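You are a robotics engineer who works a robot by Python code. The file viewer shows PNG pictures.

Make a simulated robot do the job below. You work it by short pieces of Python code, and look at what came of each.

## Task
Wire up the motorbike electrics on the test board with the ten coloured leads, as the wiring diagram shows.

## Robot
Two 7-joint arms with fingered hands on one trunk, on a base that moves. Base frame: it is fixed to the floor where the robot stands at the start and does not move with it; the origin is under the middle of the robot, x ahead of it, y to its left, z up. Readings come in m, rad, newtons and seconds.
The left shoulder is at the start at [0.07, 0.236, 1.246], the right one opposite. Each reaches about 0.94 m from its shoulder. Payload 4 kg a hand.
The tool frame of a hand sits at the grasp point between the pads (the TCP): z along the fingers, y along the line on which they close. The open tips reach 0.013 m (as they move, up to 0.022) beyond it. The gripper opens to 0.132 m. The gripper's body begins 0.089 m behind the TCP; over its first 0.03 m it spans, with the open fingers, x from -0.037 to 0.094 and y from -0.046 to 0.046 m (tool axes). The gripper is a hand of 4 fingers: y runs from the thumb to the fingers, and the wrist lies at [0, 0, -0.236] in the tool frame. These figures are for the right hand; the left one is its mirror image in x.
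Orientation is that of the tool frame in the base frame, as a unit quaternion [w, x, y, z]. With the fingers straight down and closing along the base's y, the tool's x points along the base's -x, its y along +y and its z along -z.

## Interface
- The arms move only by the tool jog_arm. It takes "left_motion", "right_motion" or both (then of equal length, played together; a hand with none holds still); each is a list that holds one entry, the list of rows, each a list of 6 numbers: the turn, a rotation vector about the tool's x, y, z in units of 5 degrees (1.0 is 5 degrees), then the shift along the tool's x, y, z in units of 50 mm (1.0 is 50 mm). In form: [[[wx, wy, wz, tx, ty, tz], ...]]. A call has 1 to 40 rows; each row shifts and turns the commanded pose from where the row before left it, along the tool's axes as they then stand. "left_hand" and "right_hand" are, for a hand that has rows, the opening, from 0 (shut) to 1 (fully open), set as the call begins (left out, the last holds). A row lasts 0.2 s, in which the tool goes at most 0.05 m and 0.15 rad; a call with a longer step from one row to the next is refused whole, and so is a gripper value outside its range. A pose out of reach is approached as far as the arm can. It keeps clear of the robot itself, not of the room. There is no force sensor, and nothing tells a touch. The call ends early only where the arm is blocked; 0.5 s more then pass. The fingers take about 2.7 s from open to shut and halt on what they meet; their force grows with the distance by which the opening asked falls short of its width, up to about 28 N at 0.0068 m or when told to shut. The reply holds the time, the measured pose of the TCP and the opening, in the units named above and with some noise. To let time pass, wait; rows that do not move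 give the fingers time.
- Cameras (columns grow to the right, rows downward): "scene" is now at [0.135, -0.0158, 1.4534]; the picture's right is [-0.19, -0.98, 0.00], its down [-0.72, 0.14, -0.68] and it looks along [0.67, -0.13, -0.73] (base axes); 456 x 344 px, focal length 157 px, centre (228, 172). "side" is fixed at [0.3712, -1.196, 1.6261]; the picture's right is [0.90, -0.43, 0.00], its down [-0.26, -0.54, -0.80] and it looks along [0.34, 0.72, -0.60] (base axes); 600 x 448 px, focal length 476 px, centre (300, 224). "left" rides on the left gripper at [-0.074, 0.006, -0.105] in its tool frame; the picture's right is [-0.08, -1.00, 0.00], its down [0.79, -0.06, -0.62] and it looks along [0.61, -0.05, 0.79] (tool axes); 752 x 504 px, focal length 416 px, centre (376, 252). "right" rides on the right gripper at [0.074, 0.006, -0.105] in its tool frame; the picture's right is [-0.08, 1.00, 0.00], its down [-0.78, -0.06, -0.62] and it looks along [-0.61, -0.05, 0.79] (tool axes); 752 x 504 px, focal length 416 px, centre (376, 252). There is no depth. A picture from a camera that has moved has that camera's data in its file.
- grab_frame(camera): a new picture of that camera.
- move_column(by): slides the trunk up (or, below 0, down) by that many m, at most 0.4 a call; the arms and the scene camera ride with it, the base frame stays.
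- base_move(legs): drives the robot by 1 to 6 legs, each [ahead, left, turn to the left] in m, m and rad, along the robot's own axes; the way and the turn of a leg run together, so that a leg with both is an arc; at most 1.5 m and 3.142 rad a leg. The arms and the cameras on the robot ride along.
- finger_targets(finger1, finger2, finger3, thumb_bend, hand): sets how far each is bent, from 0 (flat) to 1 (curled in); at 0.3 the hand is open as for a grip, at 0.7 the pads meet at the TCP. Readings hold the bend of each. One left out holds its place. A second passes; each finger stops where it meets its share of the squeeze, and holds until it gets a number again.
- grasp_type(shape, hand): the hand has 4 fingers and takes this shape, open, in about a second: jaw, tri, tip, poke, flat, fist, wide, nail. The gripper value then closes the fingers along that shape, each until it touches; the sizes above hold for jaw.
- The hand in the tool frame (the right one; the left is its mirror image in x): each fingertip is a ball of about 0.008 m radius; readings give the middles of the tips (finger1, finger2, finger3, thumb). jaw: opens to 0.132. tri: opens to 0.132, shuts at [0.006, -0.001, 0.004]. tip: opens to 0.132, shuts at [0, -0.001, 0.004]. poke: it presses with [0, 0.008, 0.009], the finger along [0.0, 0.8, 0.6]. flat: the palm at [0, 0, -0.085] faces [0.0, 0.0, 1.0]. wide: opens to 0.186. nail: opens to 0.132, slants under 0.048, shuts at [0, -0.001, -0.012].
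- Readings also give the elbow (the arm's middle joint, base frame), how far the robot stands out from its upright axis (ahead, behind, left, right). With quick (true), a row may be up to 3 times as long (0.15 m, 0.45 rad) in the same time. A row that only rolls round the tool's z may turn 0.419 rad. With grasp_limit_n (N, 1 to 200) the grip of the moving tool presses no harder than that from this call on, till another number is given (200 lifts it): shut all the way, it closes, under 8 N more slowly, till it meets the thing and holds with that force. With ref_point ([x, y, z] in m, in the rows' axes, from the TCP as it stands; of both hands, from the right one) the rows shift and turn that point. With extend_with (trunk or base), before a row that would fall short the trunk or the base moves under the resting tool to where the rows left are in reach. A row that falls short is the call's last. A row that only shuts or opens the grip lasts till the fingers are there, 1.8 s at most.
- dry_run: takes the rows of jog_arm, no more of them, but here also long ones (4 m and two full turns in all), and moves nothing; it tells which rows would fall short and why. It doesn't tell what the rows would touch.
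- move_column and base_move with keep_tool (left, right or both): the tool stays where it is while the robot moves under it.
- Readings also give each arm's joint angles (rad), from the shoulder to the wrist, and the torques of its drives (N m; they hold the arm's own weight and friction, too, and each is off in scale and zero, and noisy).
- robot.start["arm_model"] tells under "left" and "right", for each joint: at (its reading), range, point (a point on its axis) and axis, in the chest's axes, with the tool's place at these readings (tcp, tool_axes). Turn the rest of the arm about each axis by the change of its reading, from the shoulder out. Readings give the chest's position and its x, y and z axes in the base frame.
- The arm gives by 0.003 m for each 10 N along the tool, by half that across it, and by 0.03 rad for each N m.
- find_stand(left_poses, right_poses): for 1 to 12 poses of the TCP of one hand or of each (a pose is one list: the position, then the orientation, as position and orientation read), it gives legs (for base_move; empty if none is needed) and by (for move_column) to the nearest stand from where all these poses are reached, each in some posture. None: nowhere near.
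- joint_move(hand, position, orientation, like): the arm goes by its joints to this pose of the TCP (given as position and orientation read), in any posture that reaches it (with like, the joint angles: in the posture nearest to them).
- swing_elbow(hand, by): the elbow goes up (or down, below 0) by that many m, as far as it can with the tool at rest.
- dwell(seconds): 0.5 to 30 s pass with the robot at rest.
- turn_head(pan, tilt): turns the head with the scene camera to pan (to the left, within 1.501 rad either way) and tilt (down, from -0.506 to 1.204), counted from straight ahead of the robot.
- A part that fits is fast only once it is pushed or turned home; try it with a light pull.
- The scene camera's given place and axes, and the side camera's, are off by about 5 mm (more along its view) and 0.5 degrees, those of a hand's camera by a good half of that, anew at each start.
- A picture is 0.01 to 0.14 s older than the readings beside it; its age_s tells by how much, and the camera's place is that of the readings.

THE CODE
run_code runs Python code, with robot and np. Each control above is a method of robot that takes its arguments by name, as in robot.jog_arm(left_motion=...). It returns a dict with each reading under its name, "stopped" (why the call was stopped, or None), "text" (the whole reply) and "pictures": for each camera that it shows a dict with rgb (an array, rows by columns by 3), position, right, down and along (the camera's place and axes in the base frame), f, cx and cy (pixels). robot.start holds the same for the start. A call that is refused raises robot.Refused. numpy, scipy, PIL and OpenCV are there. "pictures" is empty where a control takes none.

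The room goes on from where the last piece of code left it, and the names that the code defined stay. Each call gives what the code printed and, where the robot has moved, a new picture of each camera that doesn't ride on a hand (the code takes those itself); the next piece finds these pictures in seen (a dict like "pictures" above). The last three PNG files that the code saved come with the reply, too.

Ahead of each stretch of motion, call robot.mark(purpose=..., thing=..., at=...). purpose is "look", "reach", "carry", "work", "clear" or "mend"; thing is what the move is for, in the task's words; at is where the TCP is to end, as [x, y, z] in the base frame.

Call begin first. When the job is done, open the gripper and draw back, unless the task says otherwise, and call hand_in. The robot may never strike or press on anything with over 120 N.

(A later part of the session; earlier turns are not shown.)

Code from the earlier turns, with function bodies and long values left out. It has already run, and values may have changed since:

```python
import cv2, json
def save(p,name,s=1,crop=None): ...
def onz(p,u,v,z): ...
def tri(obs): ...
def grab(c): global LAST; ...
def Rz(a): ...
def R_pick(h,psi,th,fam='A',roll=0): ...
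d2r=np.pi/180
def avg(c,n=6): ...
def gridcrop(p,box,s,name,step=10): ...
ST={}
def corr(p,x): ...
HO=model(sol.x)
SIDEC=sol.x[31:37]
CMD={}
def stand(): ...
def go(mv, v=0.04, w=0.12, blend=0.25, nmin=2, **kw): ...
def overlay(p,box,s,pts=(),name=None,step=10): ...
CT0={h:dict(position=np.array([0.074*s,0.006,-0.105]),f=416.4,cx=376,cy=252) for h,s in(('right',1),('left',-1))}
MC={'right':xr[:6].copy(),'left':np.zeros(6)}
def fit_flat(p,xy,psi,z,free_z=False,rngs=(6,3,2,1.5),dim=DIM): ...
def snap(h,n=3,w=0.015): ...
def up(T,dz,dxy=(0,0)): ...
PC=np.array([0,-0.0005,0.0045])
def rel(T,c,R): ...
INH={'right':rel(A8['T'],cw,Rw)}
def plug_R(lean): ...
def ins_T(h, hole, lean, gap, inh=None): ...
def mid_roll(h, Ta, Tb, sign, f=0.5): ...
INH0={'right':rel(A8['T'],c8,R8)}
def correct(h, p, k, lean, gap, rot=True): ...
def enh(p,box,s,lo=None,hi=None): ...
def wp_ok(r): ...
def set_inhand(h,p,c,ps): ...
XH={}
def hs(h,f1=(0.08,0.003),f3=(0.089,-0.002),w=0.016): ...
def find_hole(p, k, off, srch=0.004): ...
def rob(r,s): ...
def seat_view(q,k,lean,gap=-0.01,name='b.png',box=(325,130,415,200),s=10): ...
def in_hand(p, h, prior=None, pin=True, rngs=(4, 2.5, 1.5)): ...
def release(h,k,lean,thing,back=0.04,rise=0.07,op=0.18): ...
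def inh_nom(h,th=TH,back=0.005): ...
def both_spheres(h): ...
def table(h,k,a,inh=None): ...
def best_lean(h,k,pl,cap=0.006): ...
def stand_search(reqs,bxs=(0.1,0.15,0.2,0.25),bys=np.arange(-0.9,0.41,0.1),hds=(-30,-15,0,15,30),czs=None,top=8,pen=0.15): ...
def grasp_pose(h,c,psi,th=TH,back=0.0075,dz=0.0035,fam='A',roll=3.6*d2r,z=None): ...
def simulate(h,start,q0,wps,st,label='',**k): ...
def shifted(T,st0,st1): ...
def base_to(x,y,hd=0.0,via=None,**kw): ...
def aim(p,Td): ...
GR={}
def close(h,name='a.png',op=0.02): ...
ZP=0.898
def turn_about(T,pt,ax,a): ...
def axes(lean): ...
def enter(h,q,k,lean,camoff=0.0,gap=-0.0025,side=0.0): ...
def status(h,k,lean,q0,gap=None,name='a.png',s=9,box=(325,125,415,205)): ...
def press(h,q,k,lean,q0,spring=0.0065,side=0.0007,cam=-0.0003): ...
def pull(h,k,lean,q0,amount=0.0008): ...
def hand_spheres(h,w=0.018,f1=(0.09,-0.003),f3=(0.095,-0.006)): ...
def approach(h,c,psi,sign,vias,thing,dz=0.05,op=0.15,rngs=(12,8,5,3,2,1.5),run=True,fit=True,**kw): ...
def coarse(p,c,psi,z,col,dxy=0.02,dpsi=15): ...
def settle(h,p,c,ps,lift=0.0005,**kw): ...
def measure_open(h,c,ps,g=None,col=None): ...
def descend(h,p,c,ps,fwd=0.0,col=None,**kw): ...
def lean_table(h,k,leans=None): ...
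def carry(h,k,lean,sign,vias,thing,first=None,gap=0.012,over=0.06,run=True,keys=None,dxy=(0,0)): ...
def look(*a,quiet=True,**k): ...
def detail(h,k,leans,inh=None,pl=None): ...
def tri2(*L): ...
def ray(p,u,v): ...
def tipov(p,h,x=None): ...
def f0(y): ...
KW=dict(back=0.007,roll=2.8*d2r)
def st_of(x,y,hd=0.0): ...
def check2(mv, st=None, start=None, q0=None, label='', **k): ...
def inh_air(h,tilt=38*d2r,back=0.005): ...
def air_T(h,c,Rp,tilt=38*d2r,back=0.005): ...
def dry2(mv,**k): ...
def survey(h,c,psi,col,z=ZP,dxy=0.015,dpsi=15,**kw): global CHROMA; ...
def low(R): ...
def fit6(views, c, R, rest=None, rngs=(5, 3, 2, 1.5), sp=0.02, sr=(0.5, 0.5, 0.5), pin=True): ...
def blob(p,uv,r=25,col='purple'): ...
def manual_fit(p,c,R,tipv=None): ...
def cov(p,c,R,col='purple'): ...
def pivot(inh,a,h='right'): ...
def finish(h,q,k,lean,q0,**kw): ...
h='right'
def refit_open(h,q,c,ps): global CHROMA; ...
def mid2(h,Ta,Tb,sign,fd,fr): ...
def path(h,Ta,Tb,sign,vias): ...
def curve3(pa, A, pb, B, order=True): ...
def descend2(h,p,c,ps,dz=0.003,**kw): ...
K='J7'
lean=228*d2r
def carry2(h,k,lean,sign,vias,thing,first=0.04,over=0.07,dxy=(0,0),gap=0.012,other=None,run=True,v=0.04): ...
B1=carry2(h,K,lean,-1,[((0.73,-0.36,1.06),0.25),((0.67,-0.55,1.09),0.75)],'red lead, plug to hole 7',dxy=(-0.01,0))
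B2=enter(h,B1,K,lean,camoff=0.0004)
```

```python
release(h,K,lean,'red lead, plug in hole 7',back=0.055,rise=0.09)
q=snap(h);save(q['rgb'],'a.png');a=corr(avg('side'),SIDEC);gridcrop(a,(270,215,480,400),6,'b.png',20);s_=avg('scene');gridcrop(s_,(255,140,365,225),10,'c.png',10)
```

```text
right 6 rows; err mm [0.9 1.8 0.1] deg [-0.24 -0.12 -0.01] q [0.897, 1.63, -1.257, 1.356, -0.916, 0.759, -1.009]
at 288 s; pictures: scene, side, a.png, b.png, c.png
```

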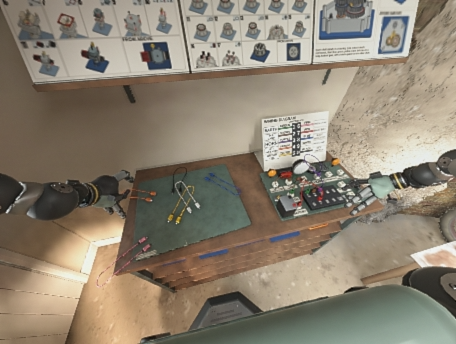

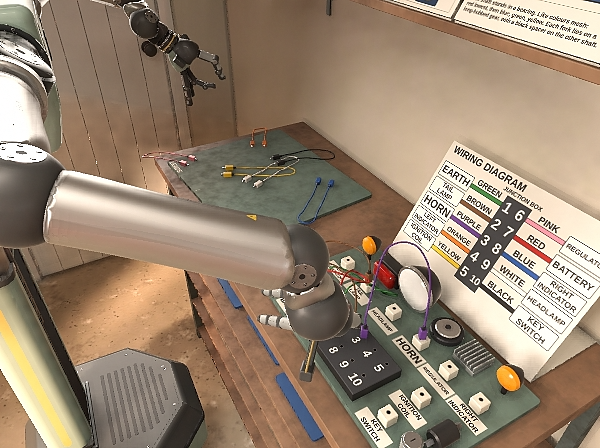

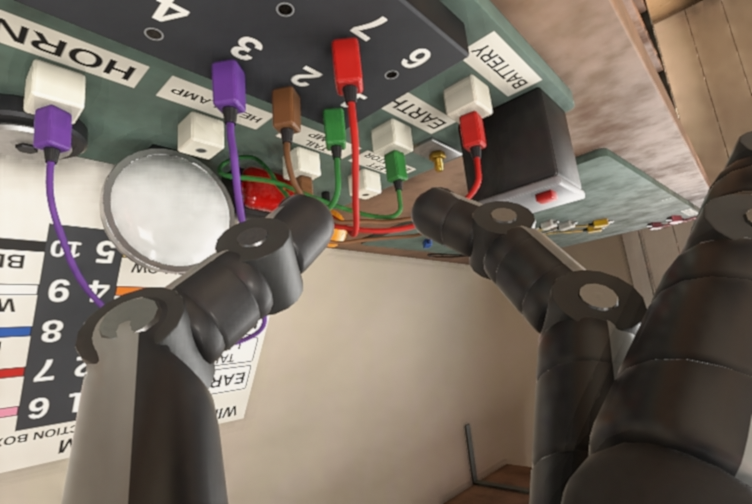

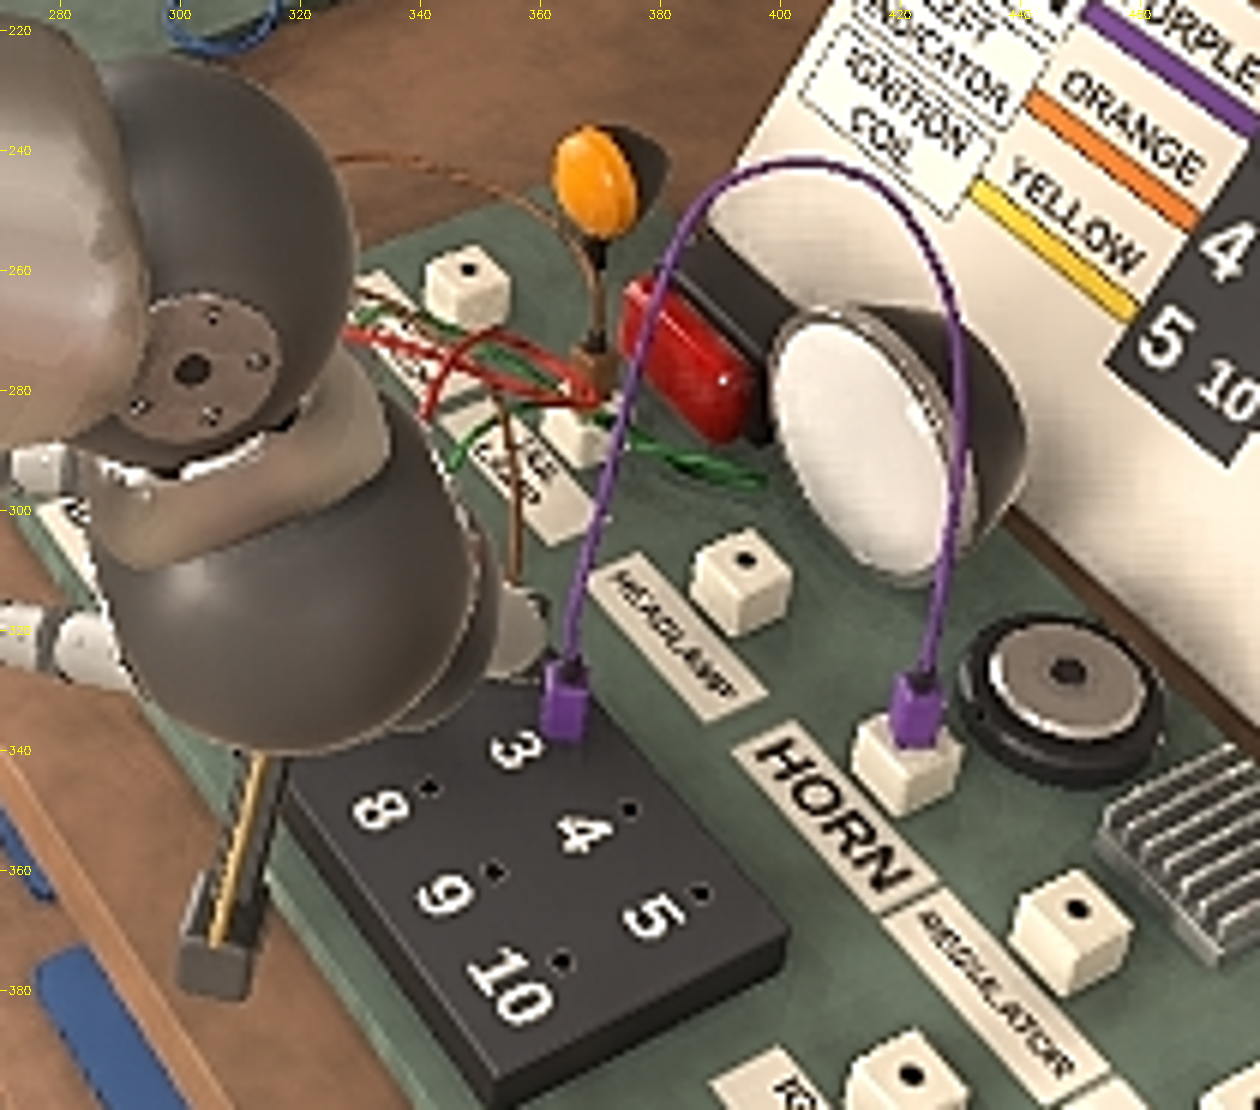

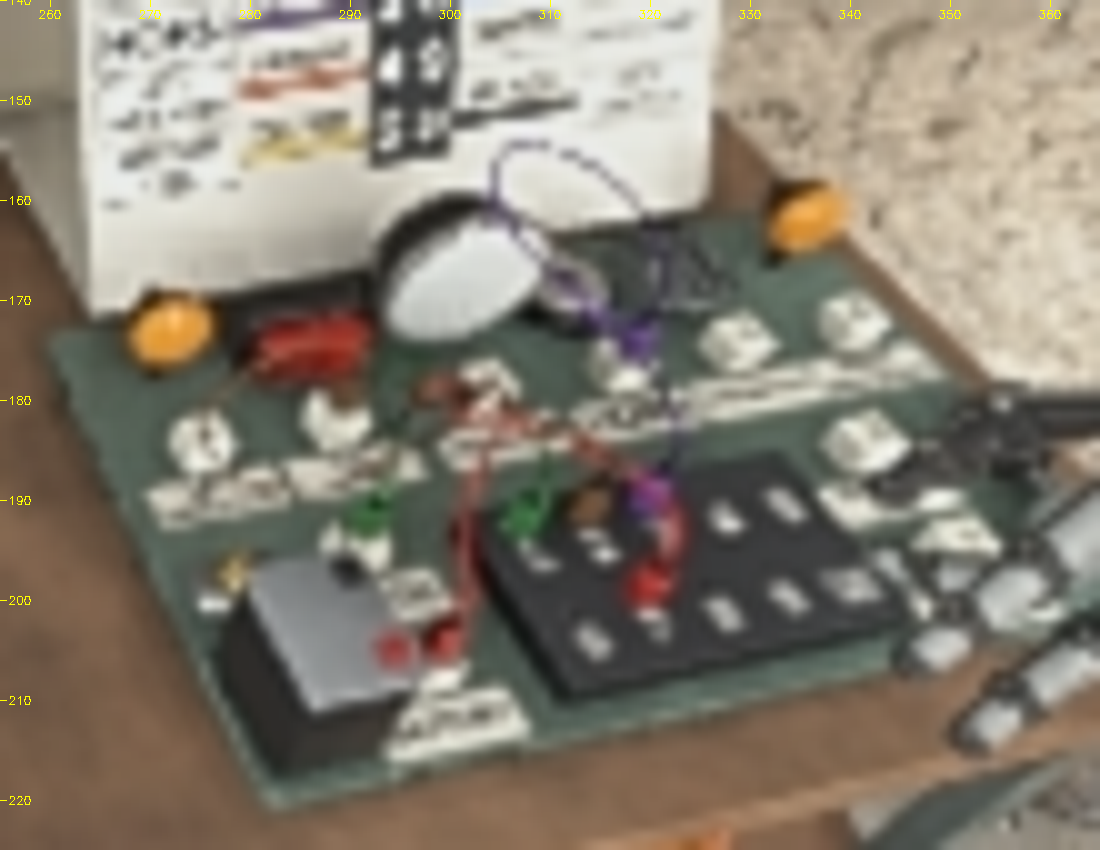

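```python
print('purple apex',tri([(a,405,242),(s_,306,154.6)]))
a=corr(avg('side'),SIDEC);gridcrop(a,(205,135,345,205),10,'a.png',10)
for nm,uv0,uv1 in[('W1',(243.5,181.5),(251.5,177)),('W2',(253,186.5),(261.5,181.8))]:
    x0,x1=onz(a,*uv0,ZP),onz(a,*uv1,ZP);print(nm,0.5*(x0+x1),np.arctan2(*(x0-x1)[1::-1])/d2r)
pl=snap('left');save(pl['rgb'],'b.png')
W1=np.array([0.748,-0.036]);W2=np.array([0.764,-0.074])
for th in(50,44):
    gl=grasp_pose('left',W2,-155*d2r,th=th*d2r,**KW)
    stand_search([('left',gl)],bxs=(0.12,0.16,0.2,0.24),bys=np.arange(-0.3,0.51,0.1),hds=(-45,-30,-15,0),pen=0.15,top=6);print()
```

```text
purple apex (array([ 0.8472, -0.6468,  1.0664]), [array([ 0.2, -0.3]), array([0. , 0.1])])
W1 [ 0.7442 -0.0368  0.898 ] -155.25749494186564
W2 [ 0.7602 -0.0749  0.898 ] -156.82339871270705
[  0.22   0.1  -45.     1.37] [0.55] [ 1.3  0.7 -2.   1.  -0.9  1.   1.5]
[  0.22   0.   -45.     1.37] [0.49] [ 1.3  1.  -2.   1.2 -1.   1.   1.4]
[  0.23  -0.1  -45.     1.37] [0.4] [ 1.3  1.2 -2.   1.2 -1.1  1.   1.2]
[  0.18   0.   -45.     1.37] [0.38] [ 1.3  0.8 -2.2  0.9 -1.   1.2  1.3]
[  0.21   0.2  -45.     1.37] [0.39] [ 1.3  0.4 -2.2  0.7 -0.7  1.2  1.8]
[  0.22   0.   -30.     1.37] [0.33] [ 1.4  0.5 -2.2  0.9 -0.9  1.2  1.4]

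[  0.22   0.1  -45.     1.37] [0.53] [ 1.3  0.8 -2.   1.1 -0.9  0.9  1.6]
[  0.22   0.   -30.     1.37] [0.46] [ 1.4  0.6 -2.1  1.  -1.   1.   1.4]
[  0.21   0.2  -45.     1.37] [0.5] [ 1.3  0.5 -2.1  0.8 -0.9  1.   1.7]
[  0.22   0.   -45.     1.37] [0.47] [ 1.3  1.  -1.9  1.3 -1.   0.8  1.5]
[  0.18   0.   -45.     1.37] [0.47] [ 1.4  0.9 -2.1  1.1 -1.   1.   1.4]
[  0.23  -0.1  -30.     1.37] [0.42] [ 1.4  0.8 -2.1  1.1 -1.   0.9  1.3]
at 288 s; pictures: a.png, b.png
```

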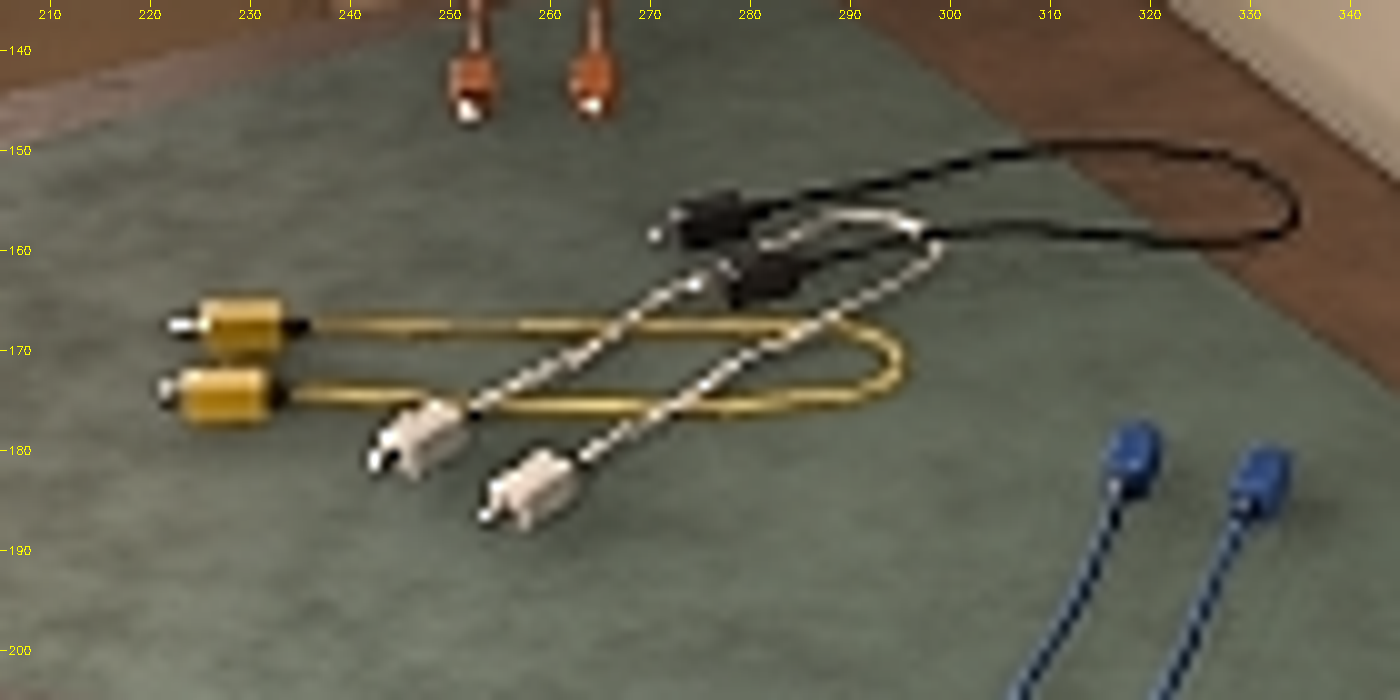

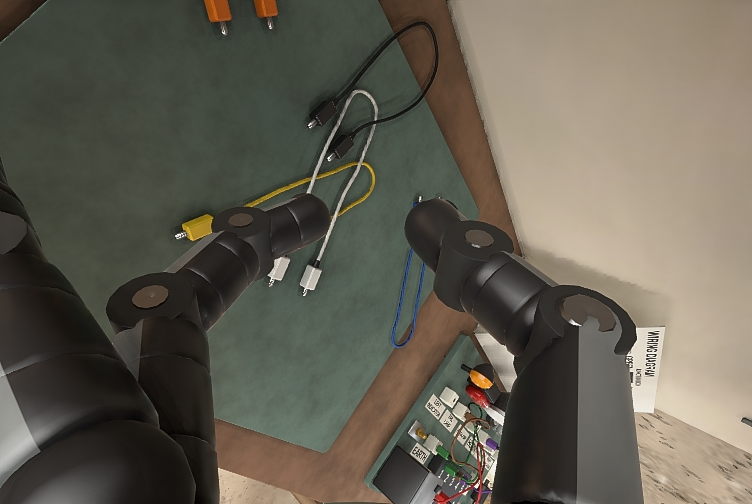

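```python
W2=np.array([0.7625,-0.077]);gl=grasp_pose('left',W2,-156.5*d2r,**KW)
s0=stand();s1=st_of(0.205,0.04,-40*d2r)
Tl=CMD['left'];Lr=shifted(up(gl,0.07),s1,s0);print(Lr[0])
mv={'left':path('left',Tl,Lr,-1,[((0.72,0.14,1.10),0.6)])+[Lr]}
q1=check2(mv);dry2(mv)
st1={'left':up(gl,0.07),'right':shifted(CMD['right'],s0,s1)};print(st1['right'][0])
q2=check2({'left':[gl]},s1,st1,q1,'down')
Lh=(np.array([0.76,-0.12,1.41]),R_pick('left',-105*d2r,85*d2r)@Rz(85*d2r));print('y axis',Lh[1][:,1])
Rw_=air_T('right',[0.62,-0.24,1.01],plug_R(235*d2r),32*d2r)
q3=check2({'left':[up(gl,0.06),(np.array([0.765,-0.09,1.2]),mid_roll('left',gl,Lh,+1,0.5)),Lh],'right':[Rw_]},s1,{'left':gl,'right':st1['right']},q2,'lift')
for le in(180,205,230,255,280):check2({'right':[air_T('right',[0.77,-0.09,1.01],plug_R(le*d2r),32*d2r)]},s1,{'right':Rw_},q3,str(le))
```

```text
[0.6973 0.1336 0.9742]
 left 29 rows err 0.0000 margin 0.17 room 0.071 mat @27 end 0.063 mat q [ 1.5   0.77 -2.11  1.09 -1.06  1.08  1.45]
   arm-arm 0.341 @0 end 0.341
29 rows: every row is in reach
[ 0.1691 -0.6829  1.0271]
down left 2 rows err 0.0000 margin 0.40 room 0.028 mat @0 end -0.007 mat q [ 1.35  0.67 -2.16  0.91 -0.92  1.15  1.44]
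   arm-arm 0.341 @0 end 0.341
y axis [ 0.0617 -0.1064  0.9924]
lift left 18 rows err 0.0000 margin 0.41 room 0.009 shelf @9 end 0.045 shelf q [ 1.66  1.57 -1.46  2.05 -0.22  0.66  1.71]
lift right 18 rows err 0.0000 margin 0.41 room 0.113 mat @16 end 0.112 mat q [ 1.36  0.48 -1.56  1.71 -1.01  0.06 -0.48]
   arm-arm 0.286 @17 end 0.286
180 right 9 rows err 0.0000 margin 0.19 room 0.107 mat @3 end 0.107 mat q [ 1.39 -0.21 -1.64  1.34 -1.08 -0.56  0.7 ]
   arm-arm 0.100 @8 end 0.100
205 right 7 rows err 0.0000 margin 0.30 room 0.107 mat @3 end 0.107 mat q [ 1.4  -0.1  -1.64  1.35 -0.93 -0.3   0.19]
   arm-arm 0.116 @6 end 0.116
230 right 7 rows err 0.0000 margin 0.29 room 0.107 mat @3 end 0.107 mat q [ 1.45 -0.11 -1.69  1.18 -0.89  0.08 -0.27]
   arm-arm 0.113 @6 end 0.113
255 right 7 rows err 0.0000 margin 0.11 room 0.107 mat @3 end 0.107 mat q [ 1.53 -0.29 -1.88  0.82 -0.9   0.58 -0.71]
   arm-arm 0.090 @6 end 0.090
280 right 8 rows err 0.0334 margin 0.02 room 0.105 mat @6 end 0.110 mat q [ 1.64 -0.38 -2.28  0.76 -0.55  1.06 -0.77]
   arm-arm 0.097 @5 end 0.101
at 288 s; pictures: scene, side
```

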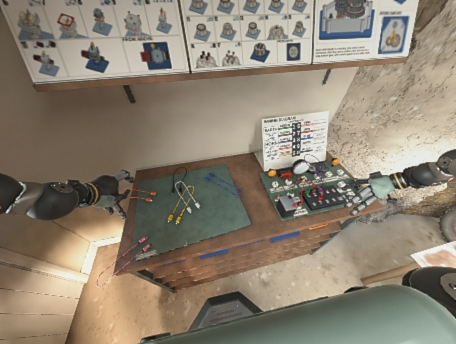

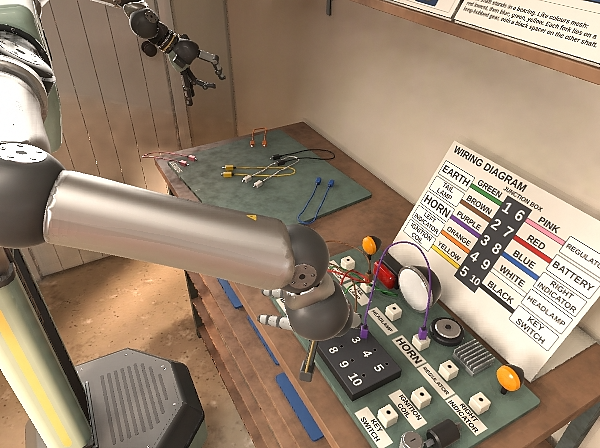

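```python
robot.mark(purpose='reach',thing='white lead, plug for hole 9',at=[float(x) for x in gl[0]])
r=go(mv,w=0.14,left_hand=0.15)
if not r['stopped']:
    r=base_to(0.205,0.04,-40*d2r);print(r['stopped'],ST['left_elbow'],ST['left_position'])
    h='left';A1,c,ps=survey(h,W2,-156.5*d2r,'white',dxy=0.012)
```

```text
left 29 rows; err mm [-2.3  1.7  0.6] deg [ 0.25 -0.03 -0.29] q [1.436, 0.791, -1.958, 1.065, -1.236, 1.004, 1.326]
base [0.208, 0.0426, -0.7] t 297.2
None [0.7565, 0.1759, 1.3246] [0.7705, -0.078, 0.9748]
  plug [ 0.7661 -0.0809  0.898 ] -153.7 rms 0.3 score 35.8 [197. 192. 181.]
  idle tip at [ 0.8414 -0.1572  0.8986]
at 297 s; pictures: scene, side, a.png
```

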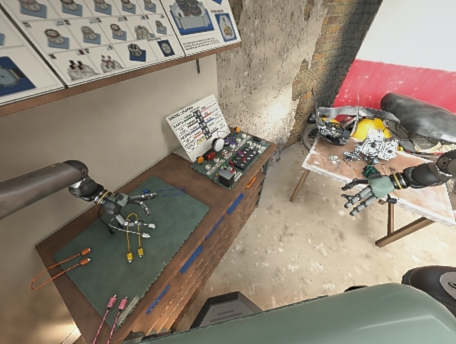

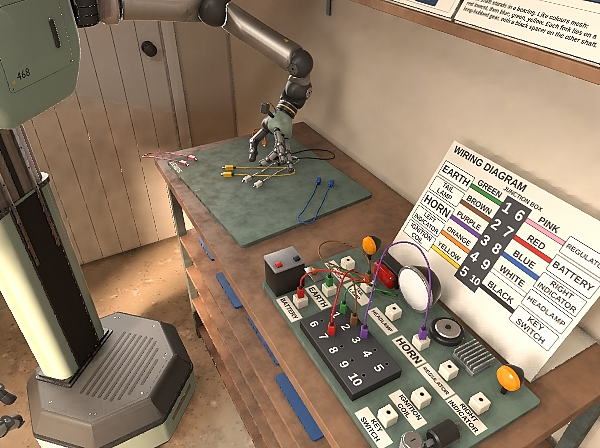

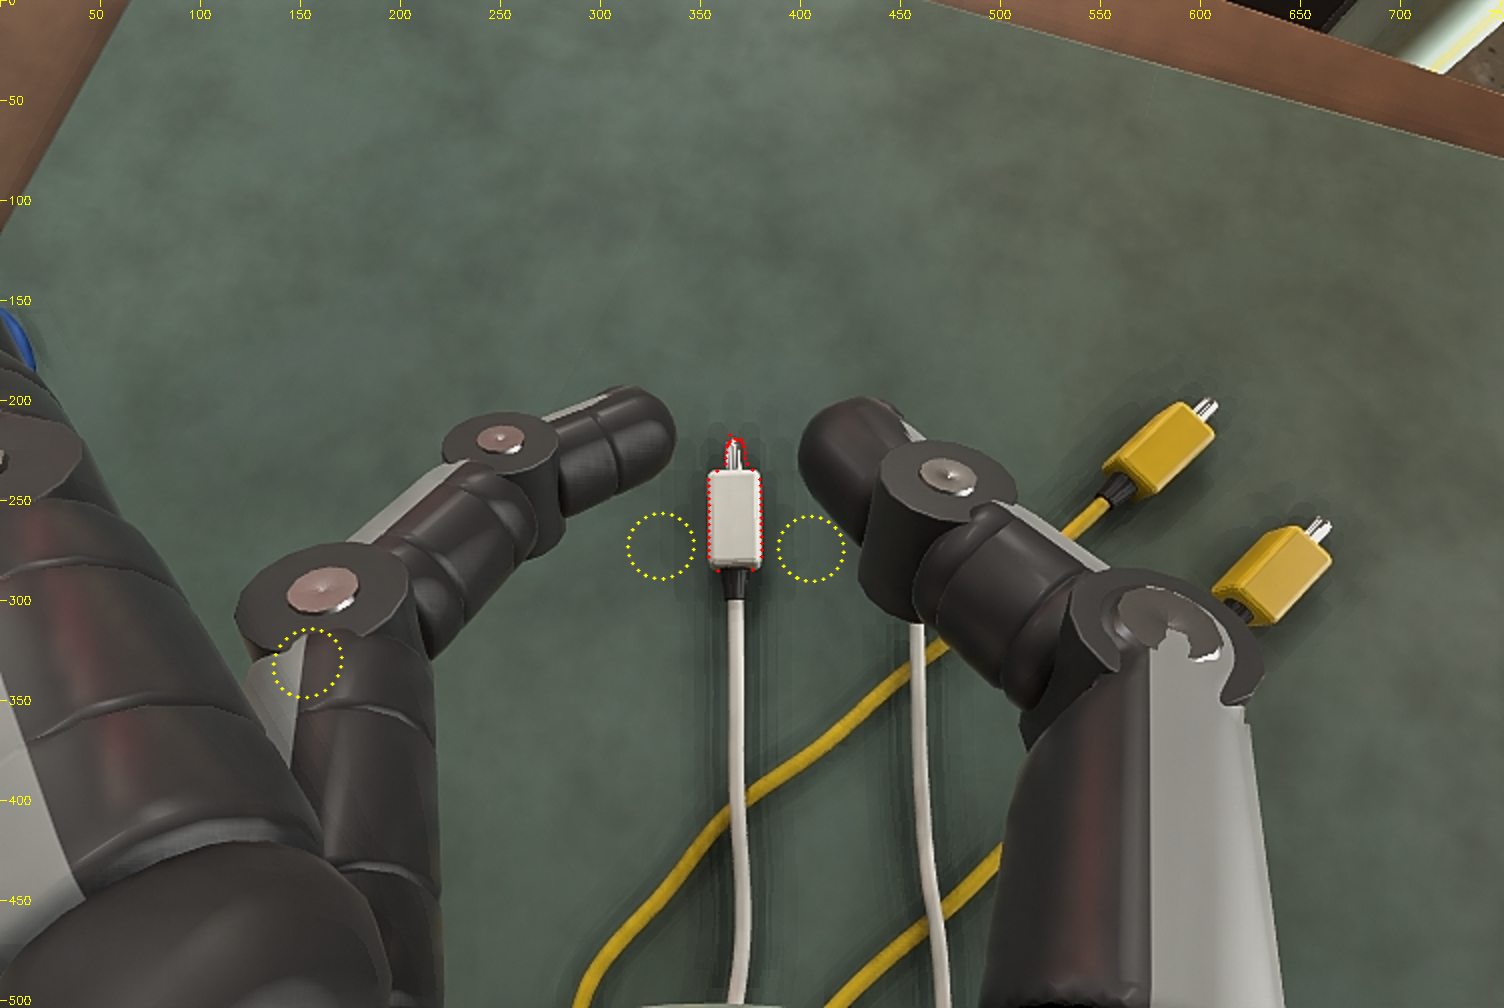

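```python
CHROMA=False
print(fit_flat(A1,c[:2],ps,ZP,True,rngs=(2,1.5))[:2])
A7,d,rms=descend2(h,A1,c,ps,dz=0.0033,**KW);print(A7['tips'])
```

```text
(array([ 0.7669, -0.0805,  0.9013]), np.float64(-2.679692472065487))
left 7 rows; err mm [ 0.1  2.3 -0.2] deg [-0.01  0.37 -0.08] q [1.285, 0.695, -1.981, 0.855, -1.126, 1.066, 1.306]
  at [ 0.1  2.1 -0.1] tau [17.58, 3.67, 3.66, -1.51, 0.11, 0.26, -0.21]
  open fit [ 0.7666 -0.0804  0.898 ] -153.1 0.35 size z 0.8998
  pinch in plug frame mm [-7.1 -1.5  2.7]
[[-0.0228  0.1026 -0.0132]
 [ 0.0003  0.0182  0.0058]
 [ 0.0226  0.1022 -0.0123]
 [ 0.     -0.0188  0.0028]]
at 299 s; pictures: scene, side, b.png
```

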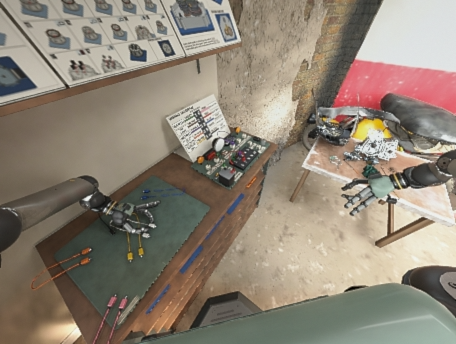

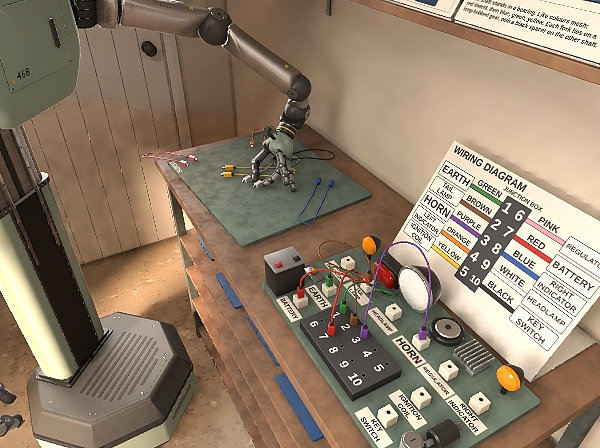

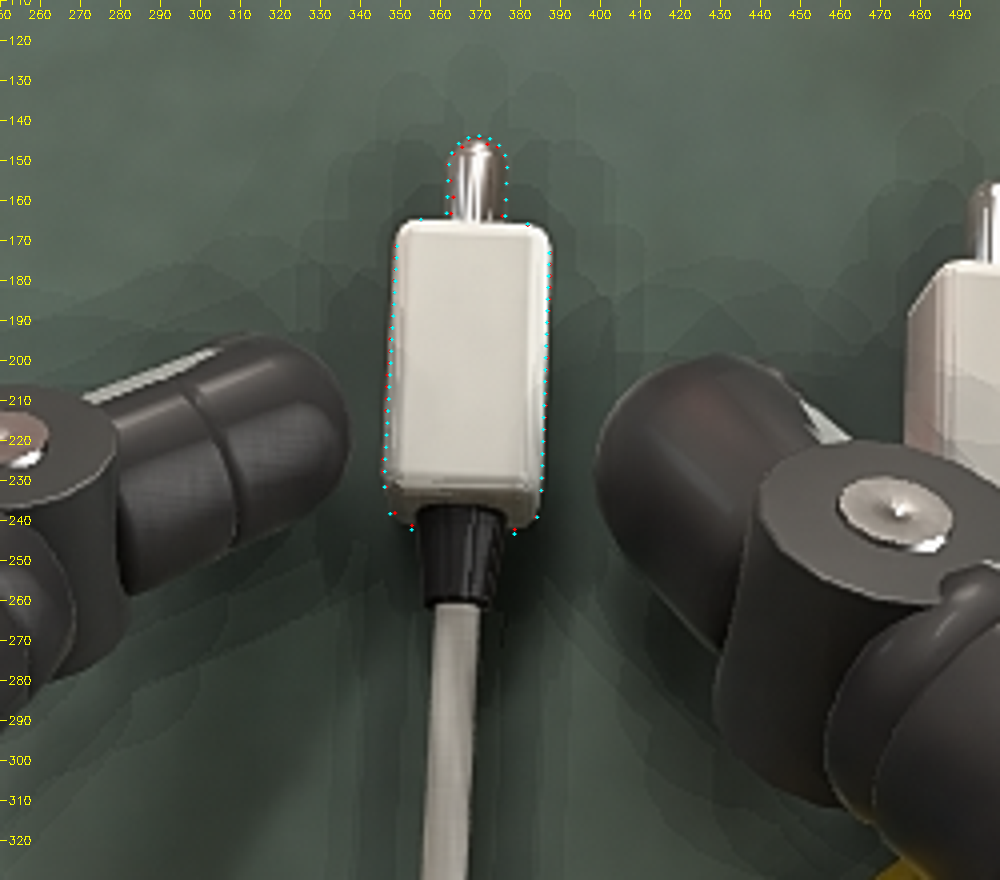

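```python
for p_ in(A1,A7):
    c8,R8,Es,I=fit6([p_],[0.7666,-0.0804,ZP],Rz(-153.3*d2r),rngs=(3,2,2,1.5),sp=0.01,sr=(0.01,0.01,0.1));print(c8,I)
c8,R8,Es,I=fit6([A1,A7],[0.7666,-0.0804,ZP],Rz(-153.3*d2r),rngs=(3,2,2,1.5),sp=0.01,sr=(0.01,0.01,0.1));print(c8,I)
c8,R8,Es,I=fit6([A7],[0.7666,-0.0804,ZP],Rz(-153.3*d2r),rngs=(3,2,2,1.5),sp=0.01,sr=(0.01,0.01,0.1))
overlay(A7,(330,130,410,260),8,[(Es[0]['e'],(255,0,0)),(Es[0]['uv'],(0,255,255))],'a.png');ci,Ri=rel(A7['T'],c8,R8);print(Ri.T@(PC-ci)*1000)
```

```text
[ 0.7653 -0.0813  0.8932] {'rms': array([0.31]), 'bias': np.float64(0.44), 'sd': array([0.5, 0.3, 2.8, 0.6, 0.6, 0.4]), 'cost': np.float64(7.7)}
[ 0.7656 -0.081   0.8949] {'rms': array([0.25]), 'bias': np.float64(0.61), 'sd': array([0.4, 0.3, 1.4, 0.5, 0.5, 0.2]), 'cost': np.float64(10.1)}
[ 0.7656 -0.081   0.8948] {'rms': array([0.42, 0.31]), 'bias': np.float64(0.55), 'sd': array([0.2, 0.1, 0.7, 0.5, 0.5, 0.2]), 'cost': np.float64(23.4)}
[-8.5191 -1.6326  6.2826]
at 299 s; pictures: a.png
```

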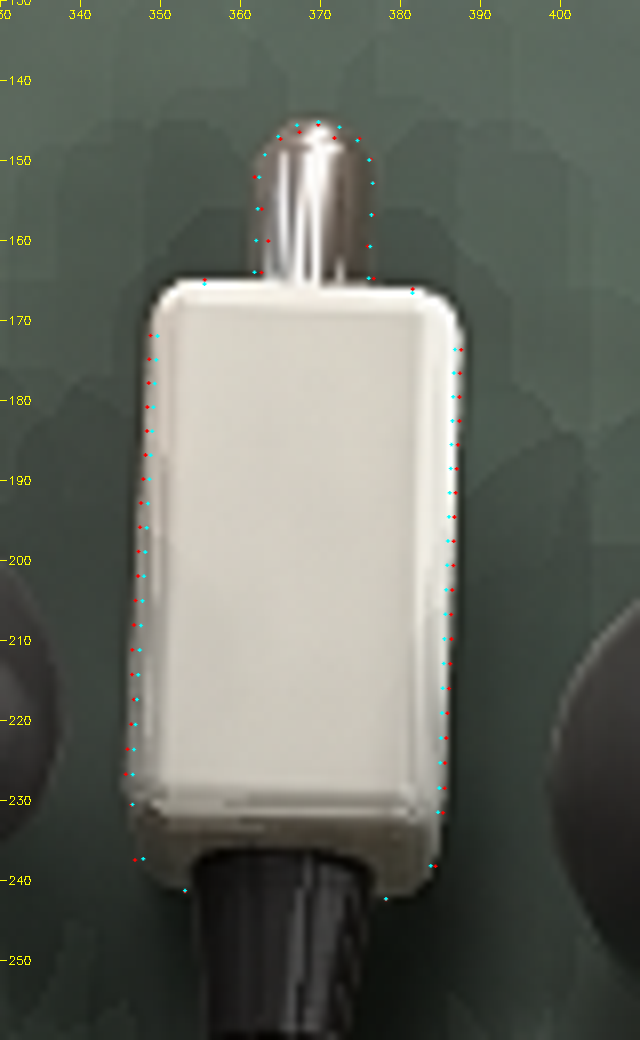

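```python
dv=np.array([np.cos(ps),np.sin(ps),0]);T=CMD[h]
go({h:[(T[0]+0.0008*dv+[0,0,-0.0023],T[1])]},v=0.004,nmin=1)
A8=snap(h,4);print(A8['tips'],A8['T'][0]-A7['T'][0],ST['left_joint torques'])
c8,R8,Es,I=fit6([A8],[0.7656,-0.081,0.896],Rz(-153.3*d2r),rngs=(3,2,2,1.5),sp=0.01,sr=(0.01,0.01,0.1));print(c8,I)
ci,Ri=rel(A8['T'],c8,R8);print(Ri.T@(PC-ci)*1000)
bx=(310,130,440,270);save(np.hstack([overlay(A7,bx,5,[]),overlay(A8,bx,5,[(Es[0]['e'],(255,0,0)),(Es[0]['uv'],(0,255,255))])]),'a.png')
```

```text
left 1 rows; err mm [2.4 3.1 2.9] deg [-0.21  0.32  0.01] q [1.283, 0.693, -1.979, 0.852, -1.122, 1.068, 1.306]
[[-0.0228  0.1026 -0.0132]
 [ 0.0003  0.0182  0.0058]
 [ 0.0226  0.1022 -0.0123]
 [-0.0003 -0.0201  0.0029]] [0.0013 0.0004 0.0007] [14.81, 3.11, 2.04, -1.82, 0.47, -0.72, -0.33]
[ 0.7673 -0.0798  0.9024] {'rms': array([0.26]), 'bias': np.float64(-0.19), 'sd': array([0.4, 0.3, 1.5, 0.5, 0.6, 0.2]), 'cost': np.float64(9.7)}
[-7.7713 -1.0718 -0.461 ]
at 304 s; pictures: scene, side, a.png
```

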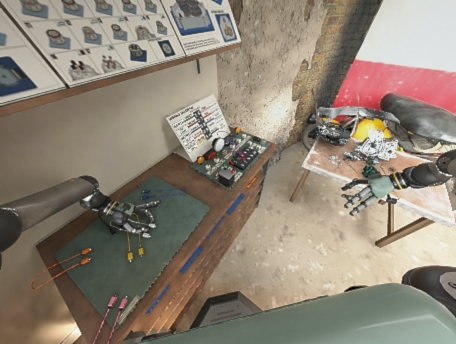

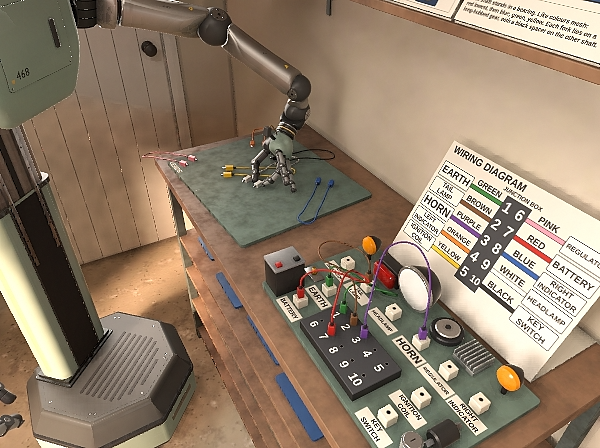

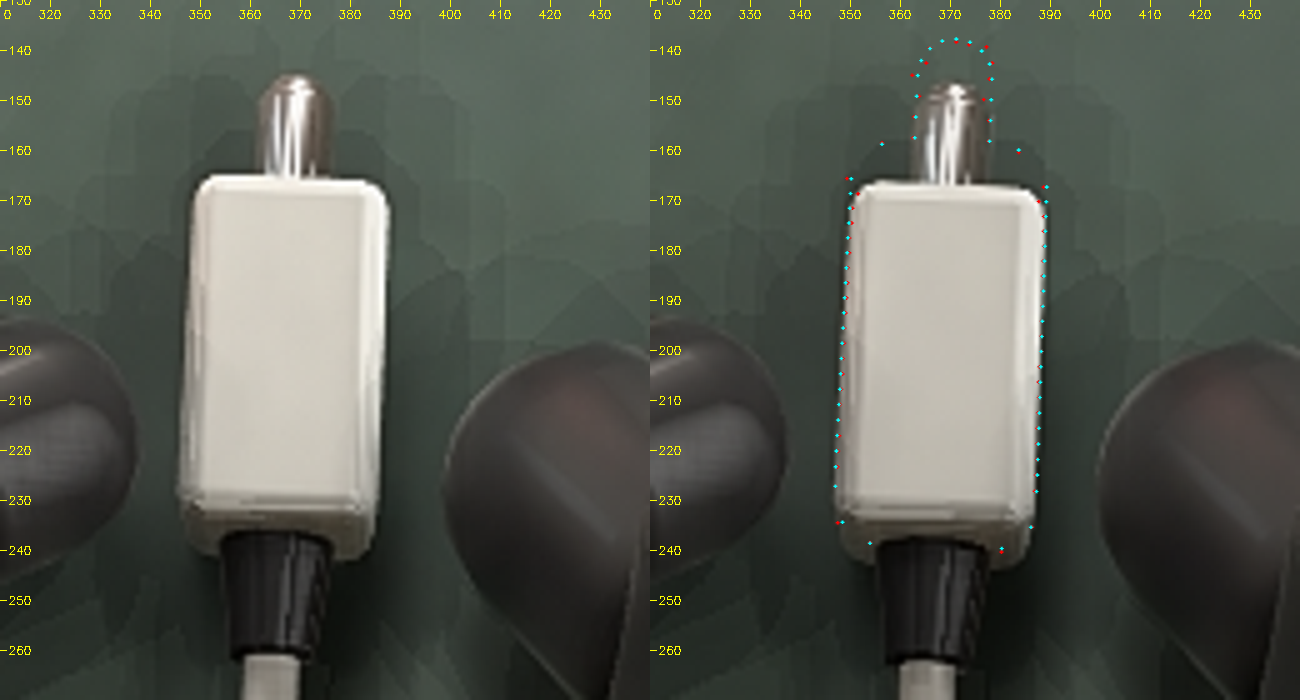

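```python
go({h:[up(CMD[h],0.0014)]},v=0.004,nmin=1)
A7=snap(h,4);c1,ps1,E=fit_flat(A7,[0.7666,-0.0804],-153.3*d2r,ZP,rngs=(6,4,2,1.5));print(c1,ps1/d2r,E['rms'])
INH0[h]=rel(A7['T'],c1,Rz(ps1));ci,Ri=INH0[h];d=Ri.T@(PC-ci)*1000;print(d)
cam=corr(CT0[h],MC[h])['position'];los=(ci-cam)/np.linalg.norm(ci-cam);ci=ci+los*(0.0036-d[2]/1000)/abs(los@Ri[:,2]);INH0[h]=(ci,Ri);INH[h]=INH0[h];XH.pop(h,None);GR[h]=(A7,E);print(Ri.T@(PC-ci)*1000)
q=close(h)
Tl=CMD[h];Lh=(np.array([0.735,-0.12,1.41]),R_pick('left',-100*d2r,85*d2r)@Rz(85*d2r))
Rw_=air_T('right',[0.61,-0.24,1.02],plug_R(222*d2r),32*d2r)
mv={'left':[up(Tl,0.06),(np.array([0.74,-0.09,1.2]),mid2('left',Tl,Lh,+1,0.7,0.55)),Lh],'right':[Rw_]};check2(mv);dry2(mv)
```

```text
left 1 rows; err mm [2.3 2.6 1.6] deg [ 0.03  0.22 -0.09] q [1.285, 0.691, -1.981, 0.853, -1.126, 1.066, 1.306]
[ 0.7679 -0.0795  0.898 ] -153.3400652875534 0.38663860570930536
[-6.9977 -0.8739  3.9685]
[-6.8755 -0.8684  3.6   ]
  closed: open 0.0088 [-0.7 -1.1 -0.   0.2  0.  -1. ] rms 0.32 bias 0.33
 left 18 rows err 0.0000 margin 0.31 room 0.030 mat @1 end 0.090 shelf q [ 1.5   1.65 -1.3   2.21 -0.19  0.51  1.75]
 right 18 rows err 0.0000 margin 0.42 room 0.123 mat @16 end 0.122 mat q [ 1.32  0.54 -1.5   1.87 -1.01 -0.13 -0.21]
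   arm-arm 0.271 @17 end 0.271
18 rows: every row is in reach
at 306 s; pictures: scene, side, a.png
```

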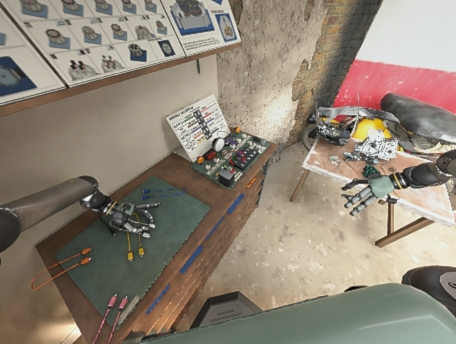

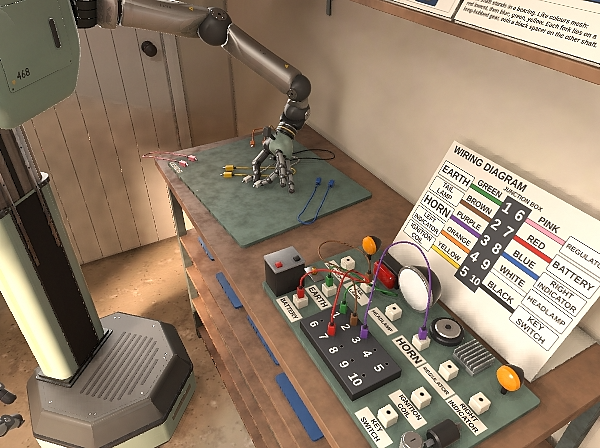

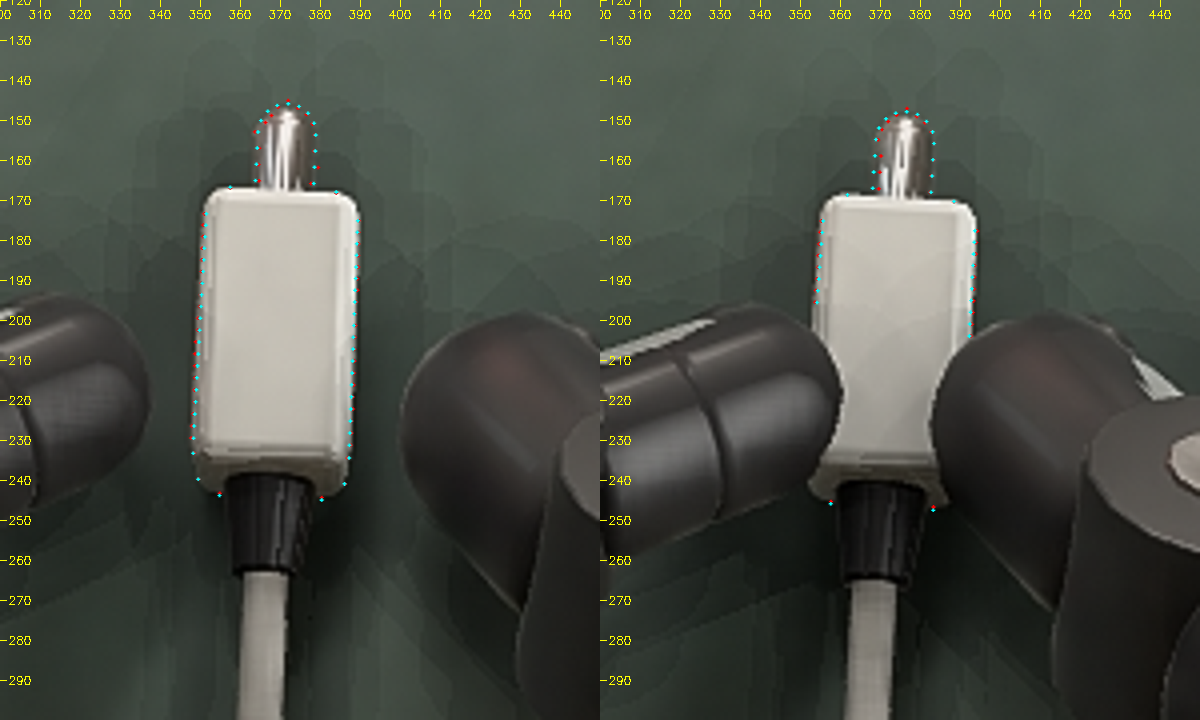

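```python
robot.mark(purpose='carry',thing='white lead, lifted out of the pile',at=[float(x) for x in Lh[0]])
r=go(mv,v=0.028,w=0.14,right_hand=0.15)
a=corr(grab('side'),SIDEC);gridcrop(a,(180,0,380,260),4,'a.png',20)
pl=snap('left',1);pr=snap('right',1);save(np.vstack([pl['rgb'],pr['rgb']]),'b.png')
```

```text
left 24 rows; err mm [ 1.7  6.4 -1.9] deg [-0.07  0.02 -0.3 ] q [1.319, 1.684, -1.127, 2.218, -0.157, 0.522, 1.766]
right 24 rows; err mm [-0.1  1.4 -1. ] deg [-0.34 -0.11  0.09] q [1.183, 0.524, -1.311, 1.869, -1.161, -0.202, -0.26]
at 313 s; pictures: scene, side, a.png, b.png
```

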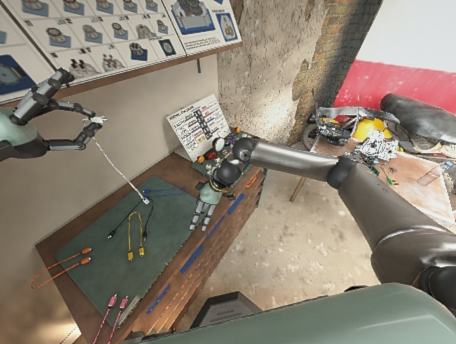

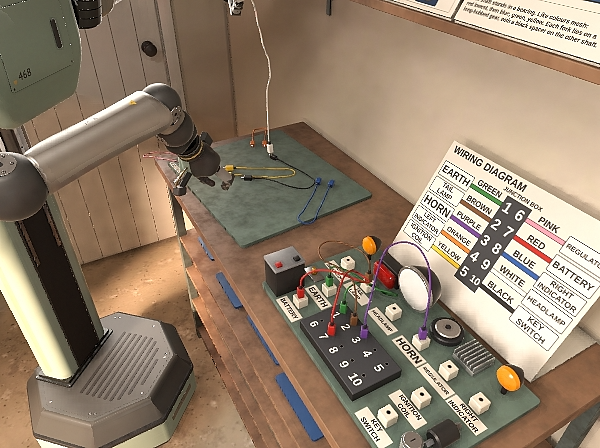

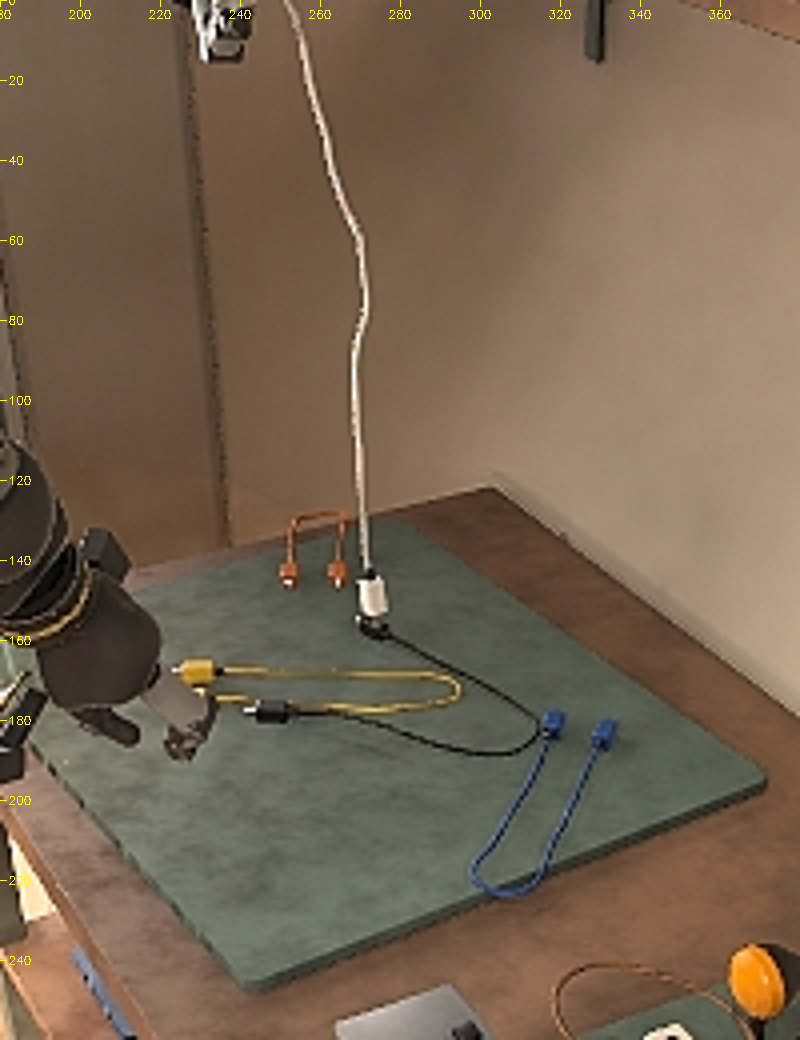

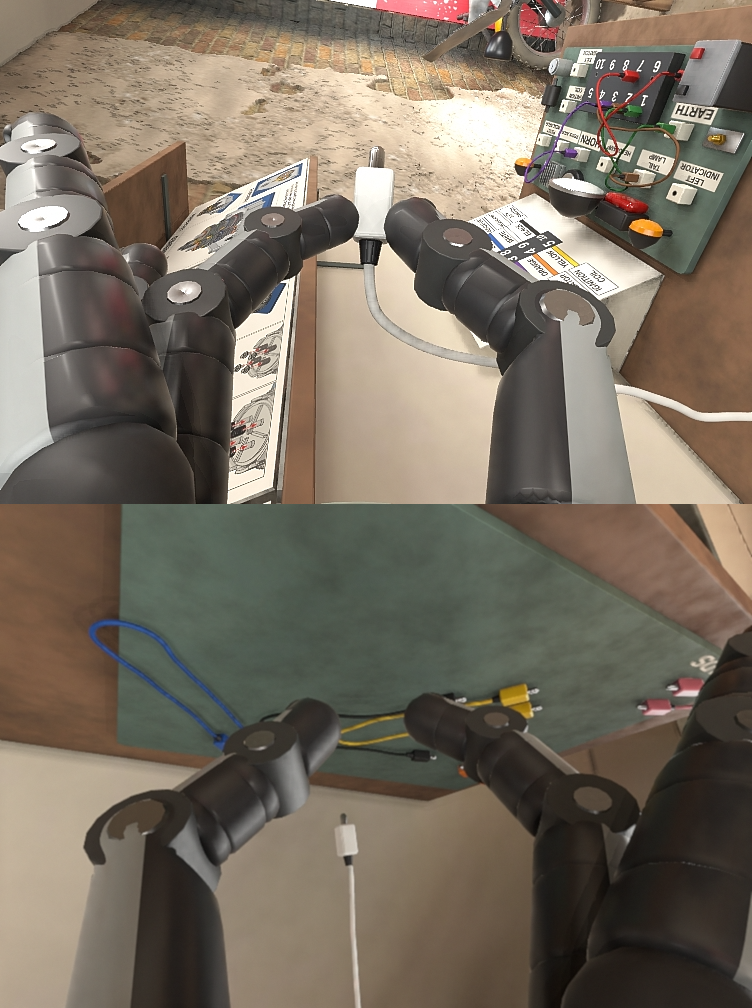

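```python
def blobw(p,uv,r=25,thr=None):
    im=p['rgb'].astype(float);u0,v0=int(uv[0]),int(uv[1]);a=im[max(v0-r,0):v0+r,max(u0-r,0):u0+r];g=a.min(2)
    m=(g>(thr or 0.5*(np.median(g)+np.percentile(g,99.5)))).astype(np.uint8)
    d=cv2.distanceTransform(m,cv2.DIST_L2,3);m2=d>0.6*d.max();v,u=np.nonzero(m2);return np.array([u.mean()+max(u0-r,0)+0.5,v.mean()+max(v0-r,0)+0.5])
a=corr(avg('side',2),SIDEC);pr=snap('right',3)
ua=blobw(a,(268,152),18);ur=blobw(pr,(346,332),50);X,res=tri([(a,*ua),(pr,*ur)]);print(ua,ur,X,res)
bx=(int(ur[0]-25),int(ur[1]-35),int(ur[0]+25),int(ur[1]+35))
save(np.hstack([enh(pr,bx,12),gridcrop(a,(int(ua[0]-25),int(ua[1]-35),int(ua[0]+25),int(ua[1]+35)),12,None,10)]),'a.png')
def scan_roll(p,X,leans,sp=0.002,**kw):
    out=[]
    for le in leans:
        c6,R6,Es,I=fit6([p],X,plug_R(le*d2r),rngs=(3,2,2,1.5),sp=sp,sr=(0.15,0.12,0.12),**kw)
        out.append((I['cost'],c6,R6,Es));print(le,np.round(c6,4),np.round(R6[:,0],2),round(np.arctan2(R6[1,2],R6[0,2])/d2r%360),I['rms'],I['bias'],I['cost'])
    return out
CHROMA=False;o=scan_roll(pr,X,range(180,271,15))
```

```text
[261.5 147.5] [379.6324 331.9118] [ 0.77   -0.1038  1.0258] [array([0.4, 0.7]), array([1.7, 2.1])]
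180 [ 0.7683 -0.1023  1.0232] [ 0.08 -0.09 -0.99] 181 [0.34] -0.03 7.5
195 [ 0.7686 -0.1027  1.0232] [ 0.04 -0.09 -1.  ] 198 [0.36] -0.02 7.4
210 [ 0.7702 -0.1041  1.0258] [ 0.02  0.02 -1.  ] 217 [0.23] 0.01 2.5
225 [ 0.7708 -0.1046  1.0253] [-0.03  0.04 -1.  ] 222 [0.4] -0.13 3.0
240 [ 0.7695 -0.1034  1.0244] [ 0.04 -0.   -1.  ] 232 [0.2] -0.03 3.6
255 [ 0.7687 -0.1025  1.0239] [ 0.08 -0.05 -1.  ] 249 [0.4] 0.01 6.9
270 [ 0.7683 -0.1023  1.0232] [ 0.08 -0.09 -0.99] 270 [0.34] -0.03 7.5
at 317 s; pictures: a.png
```

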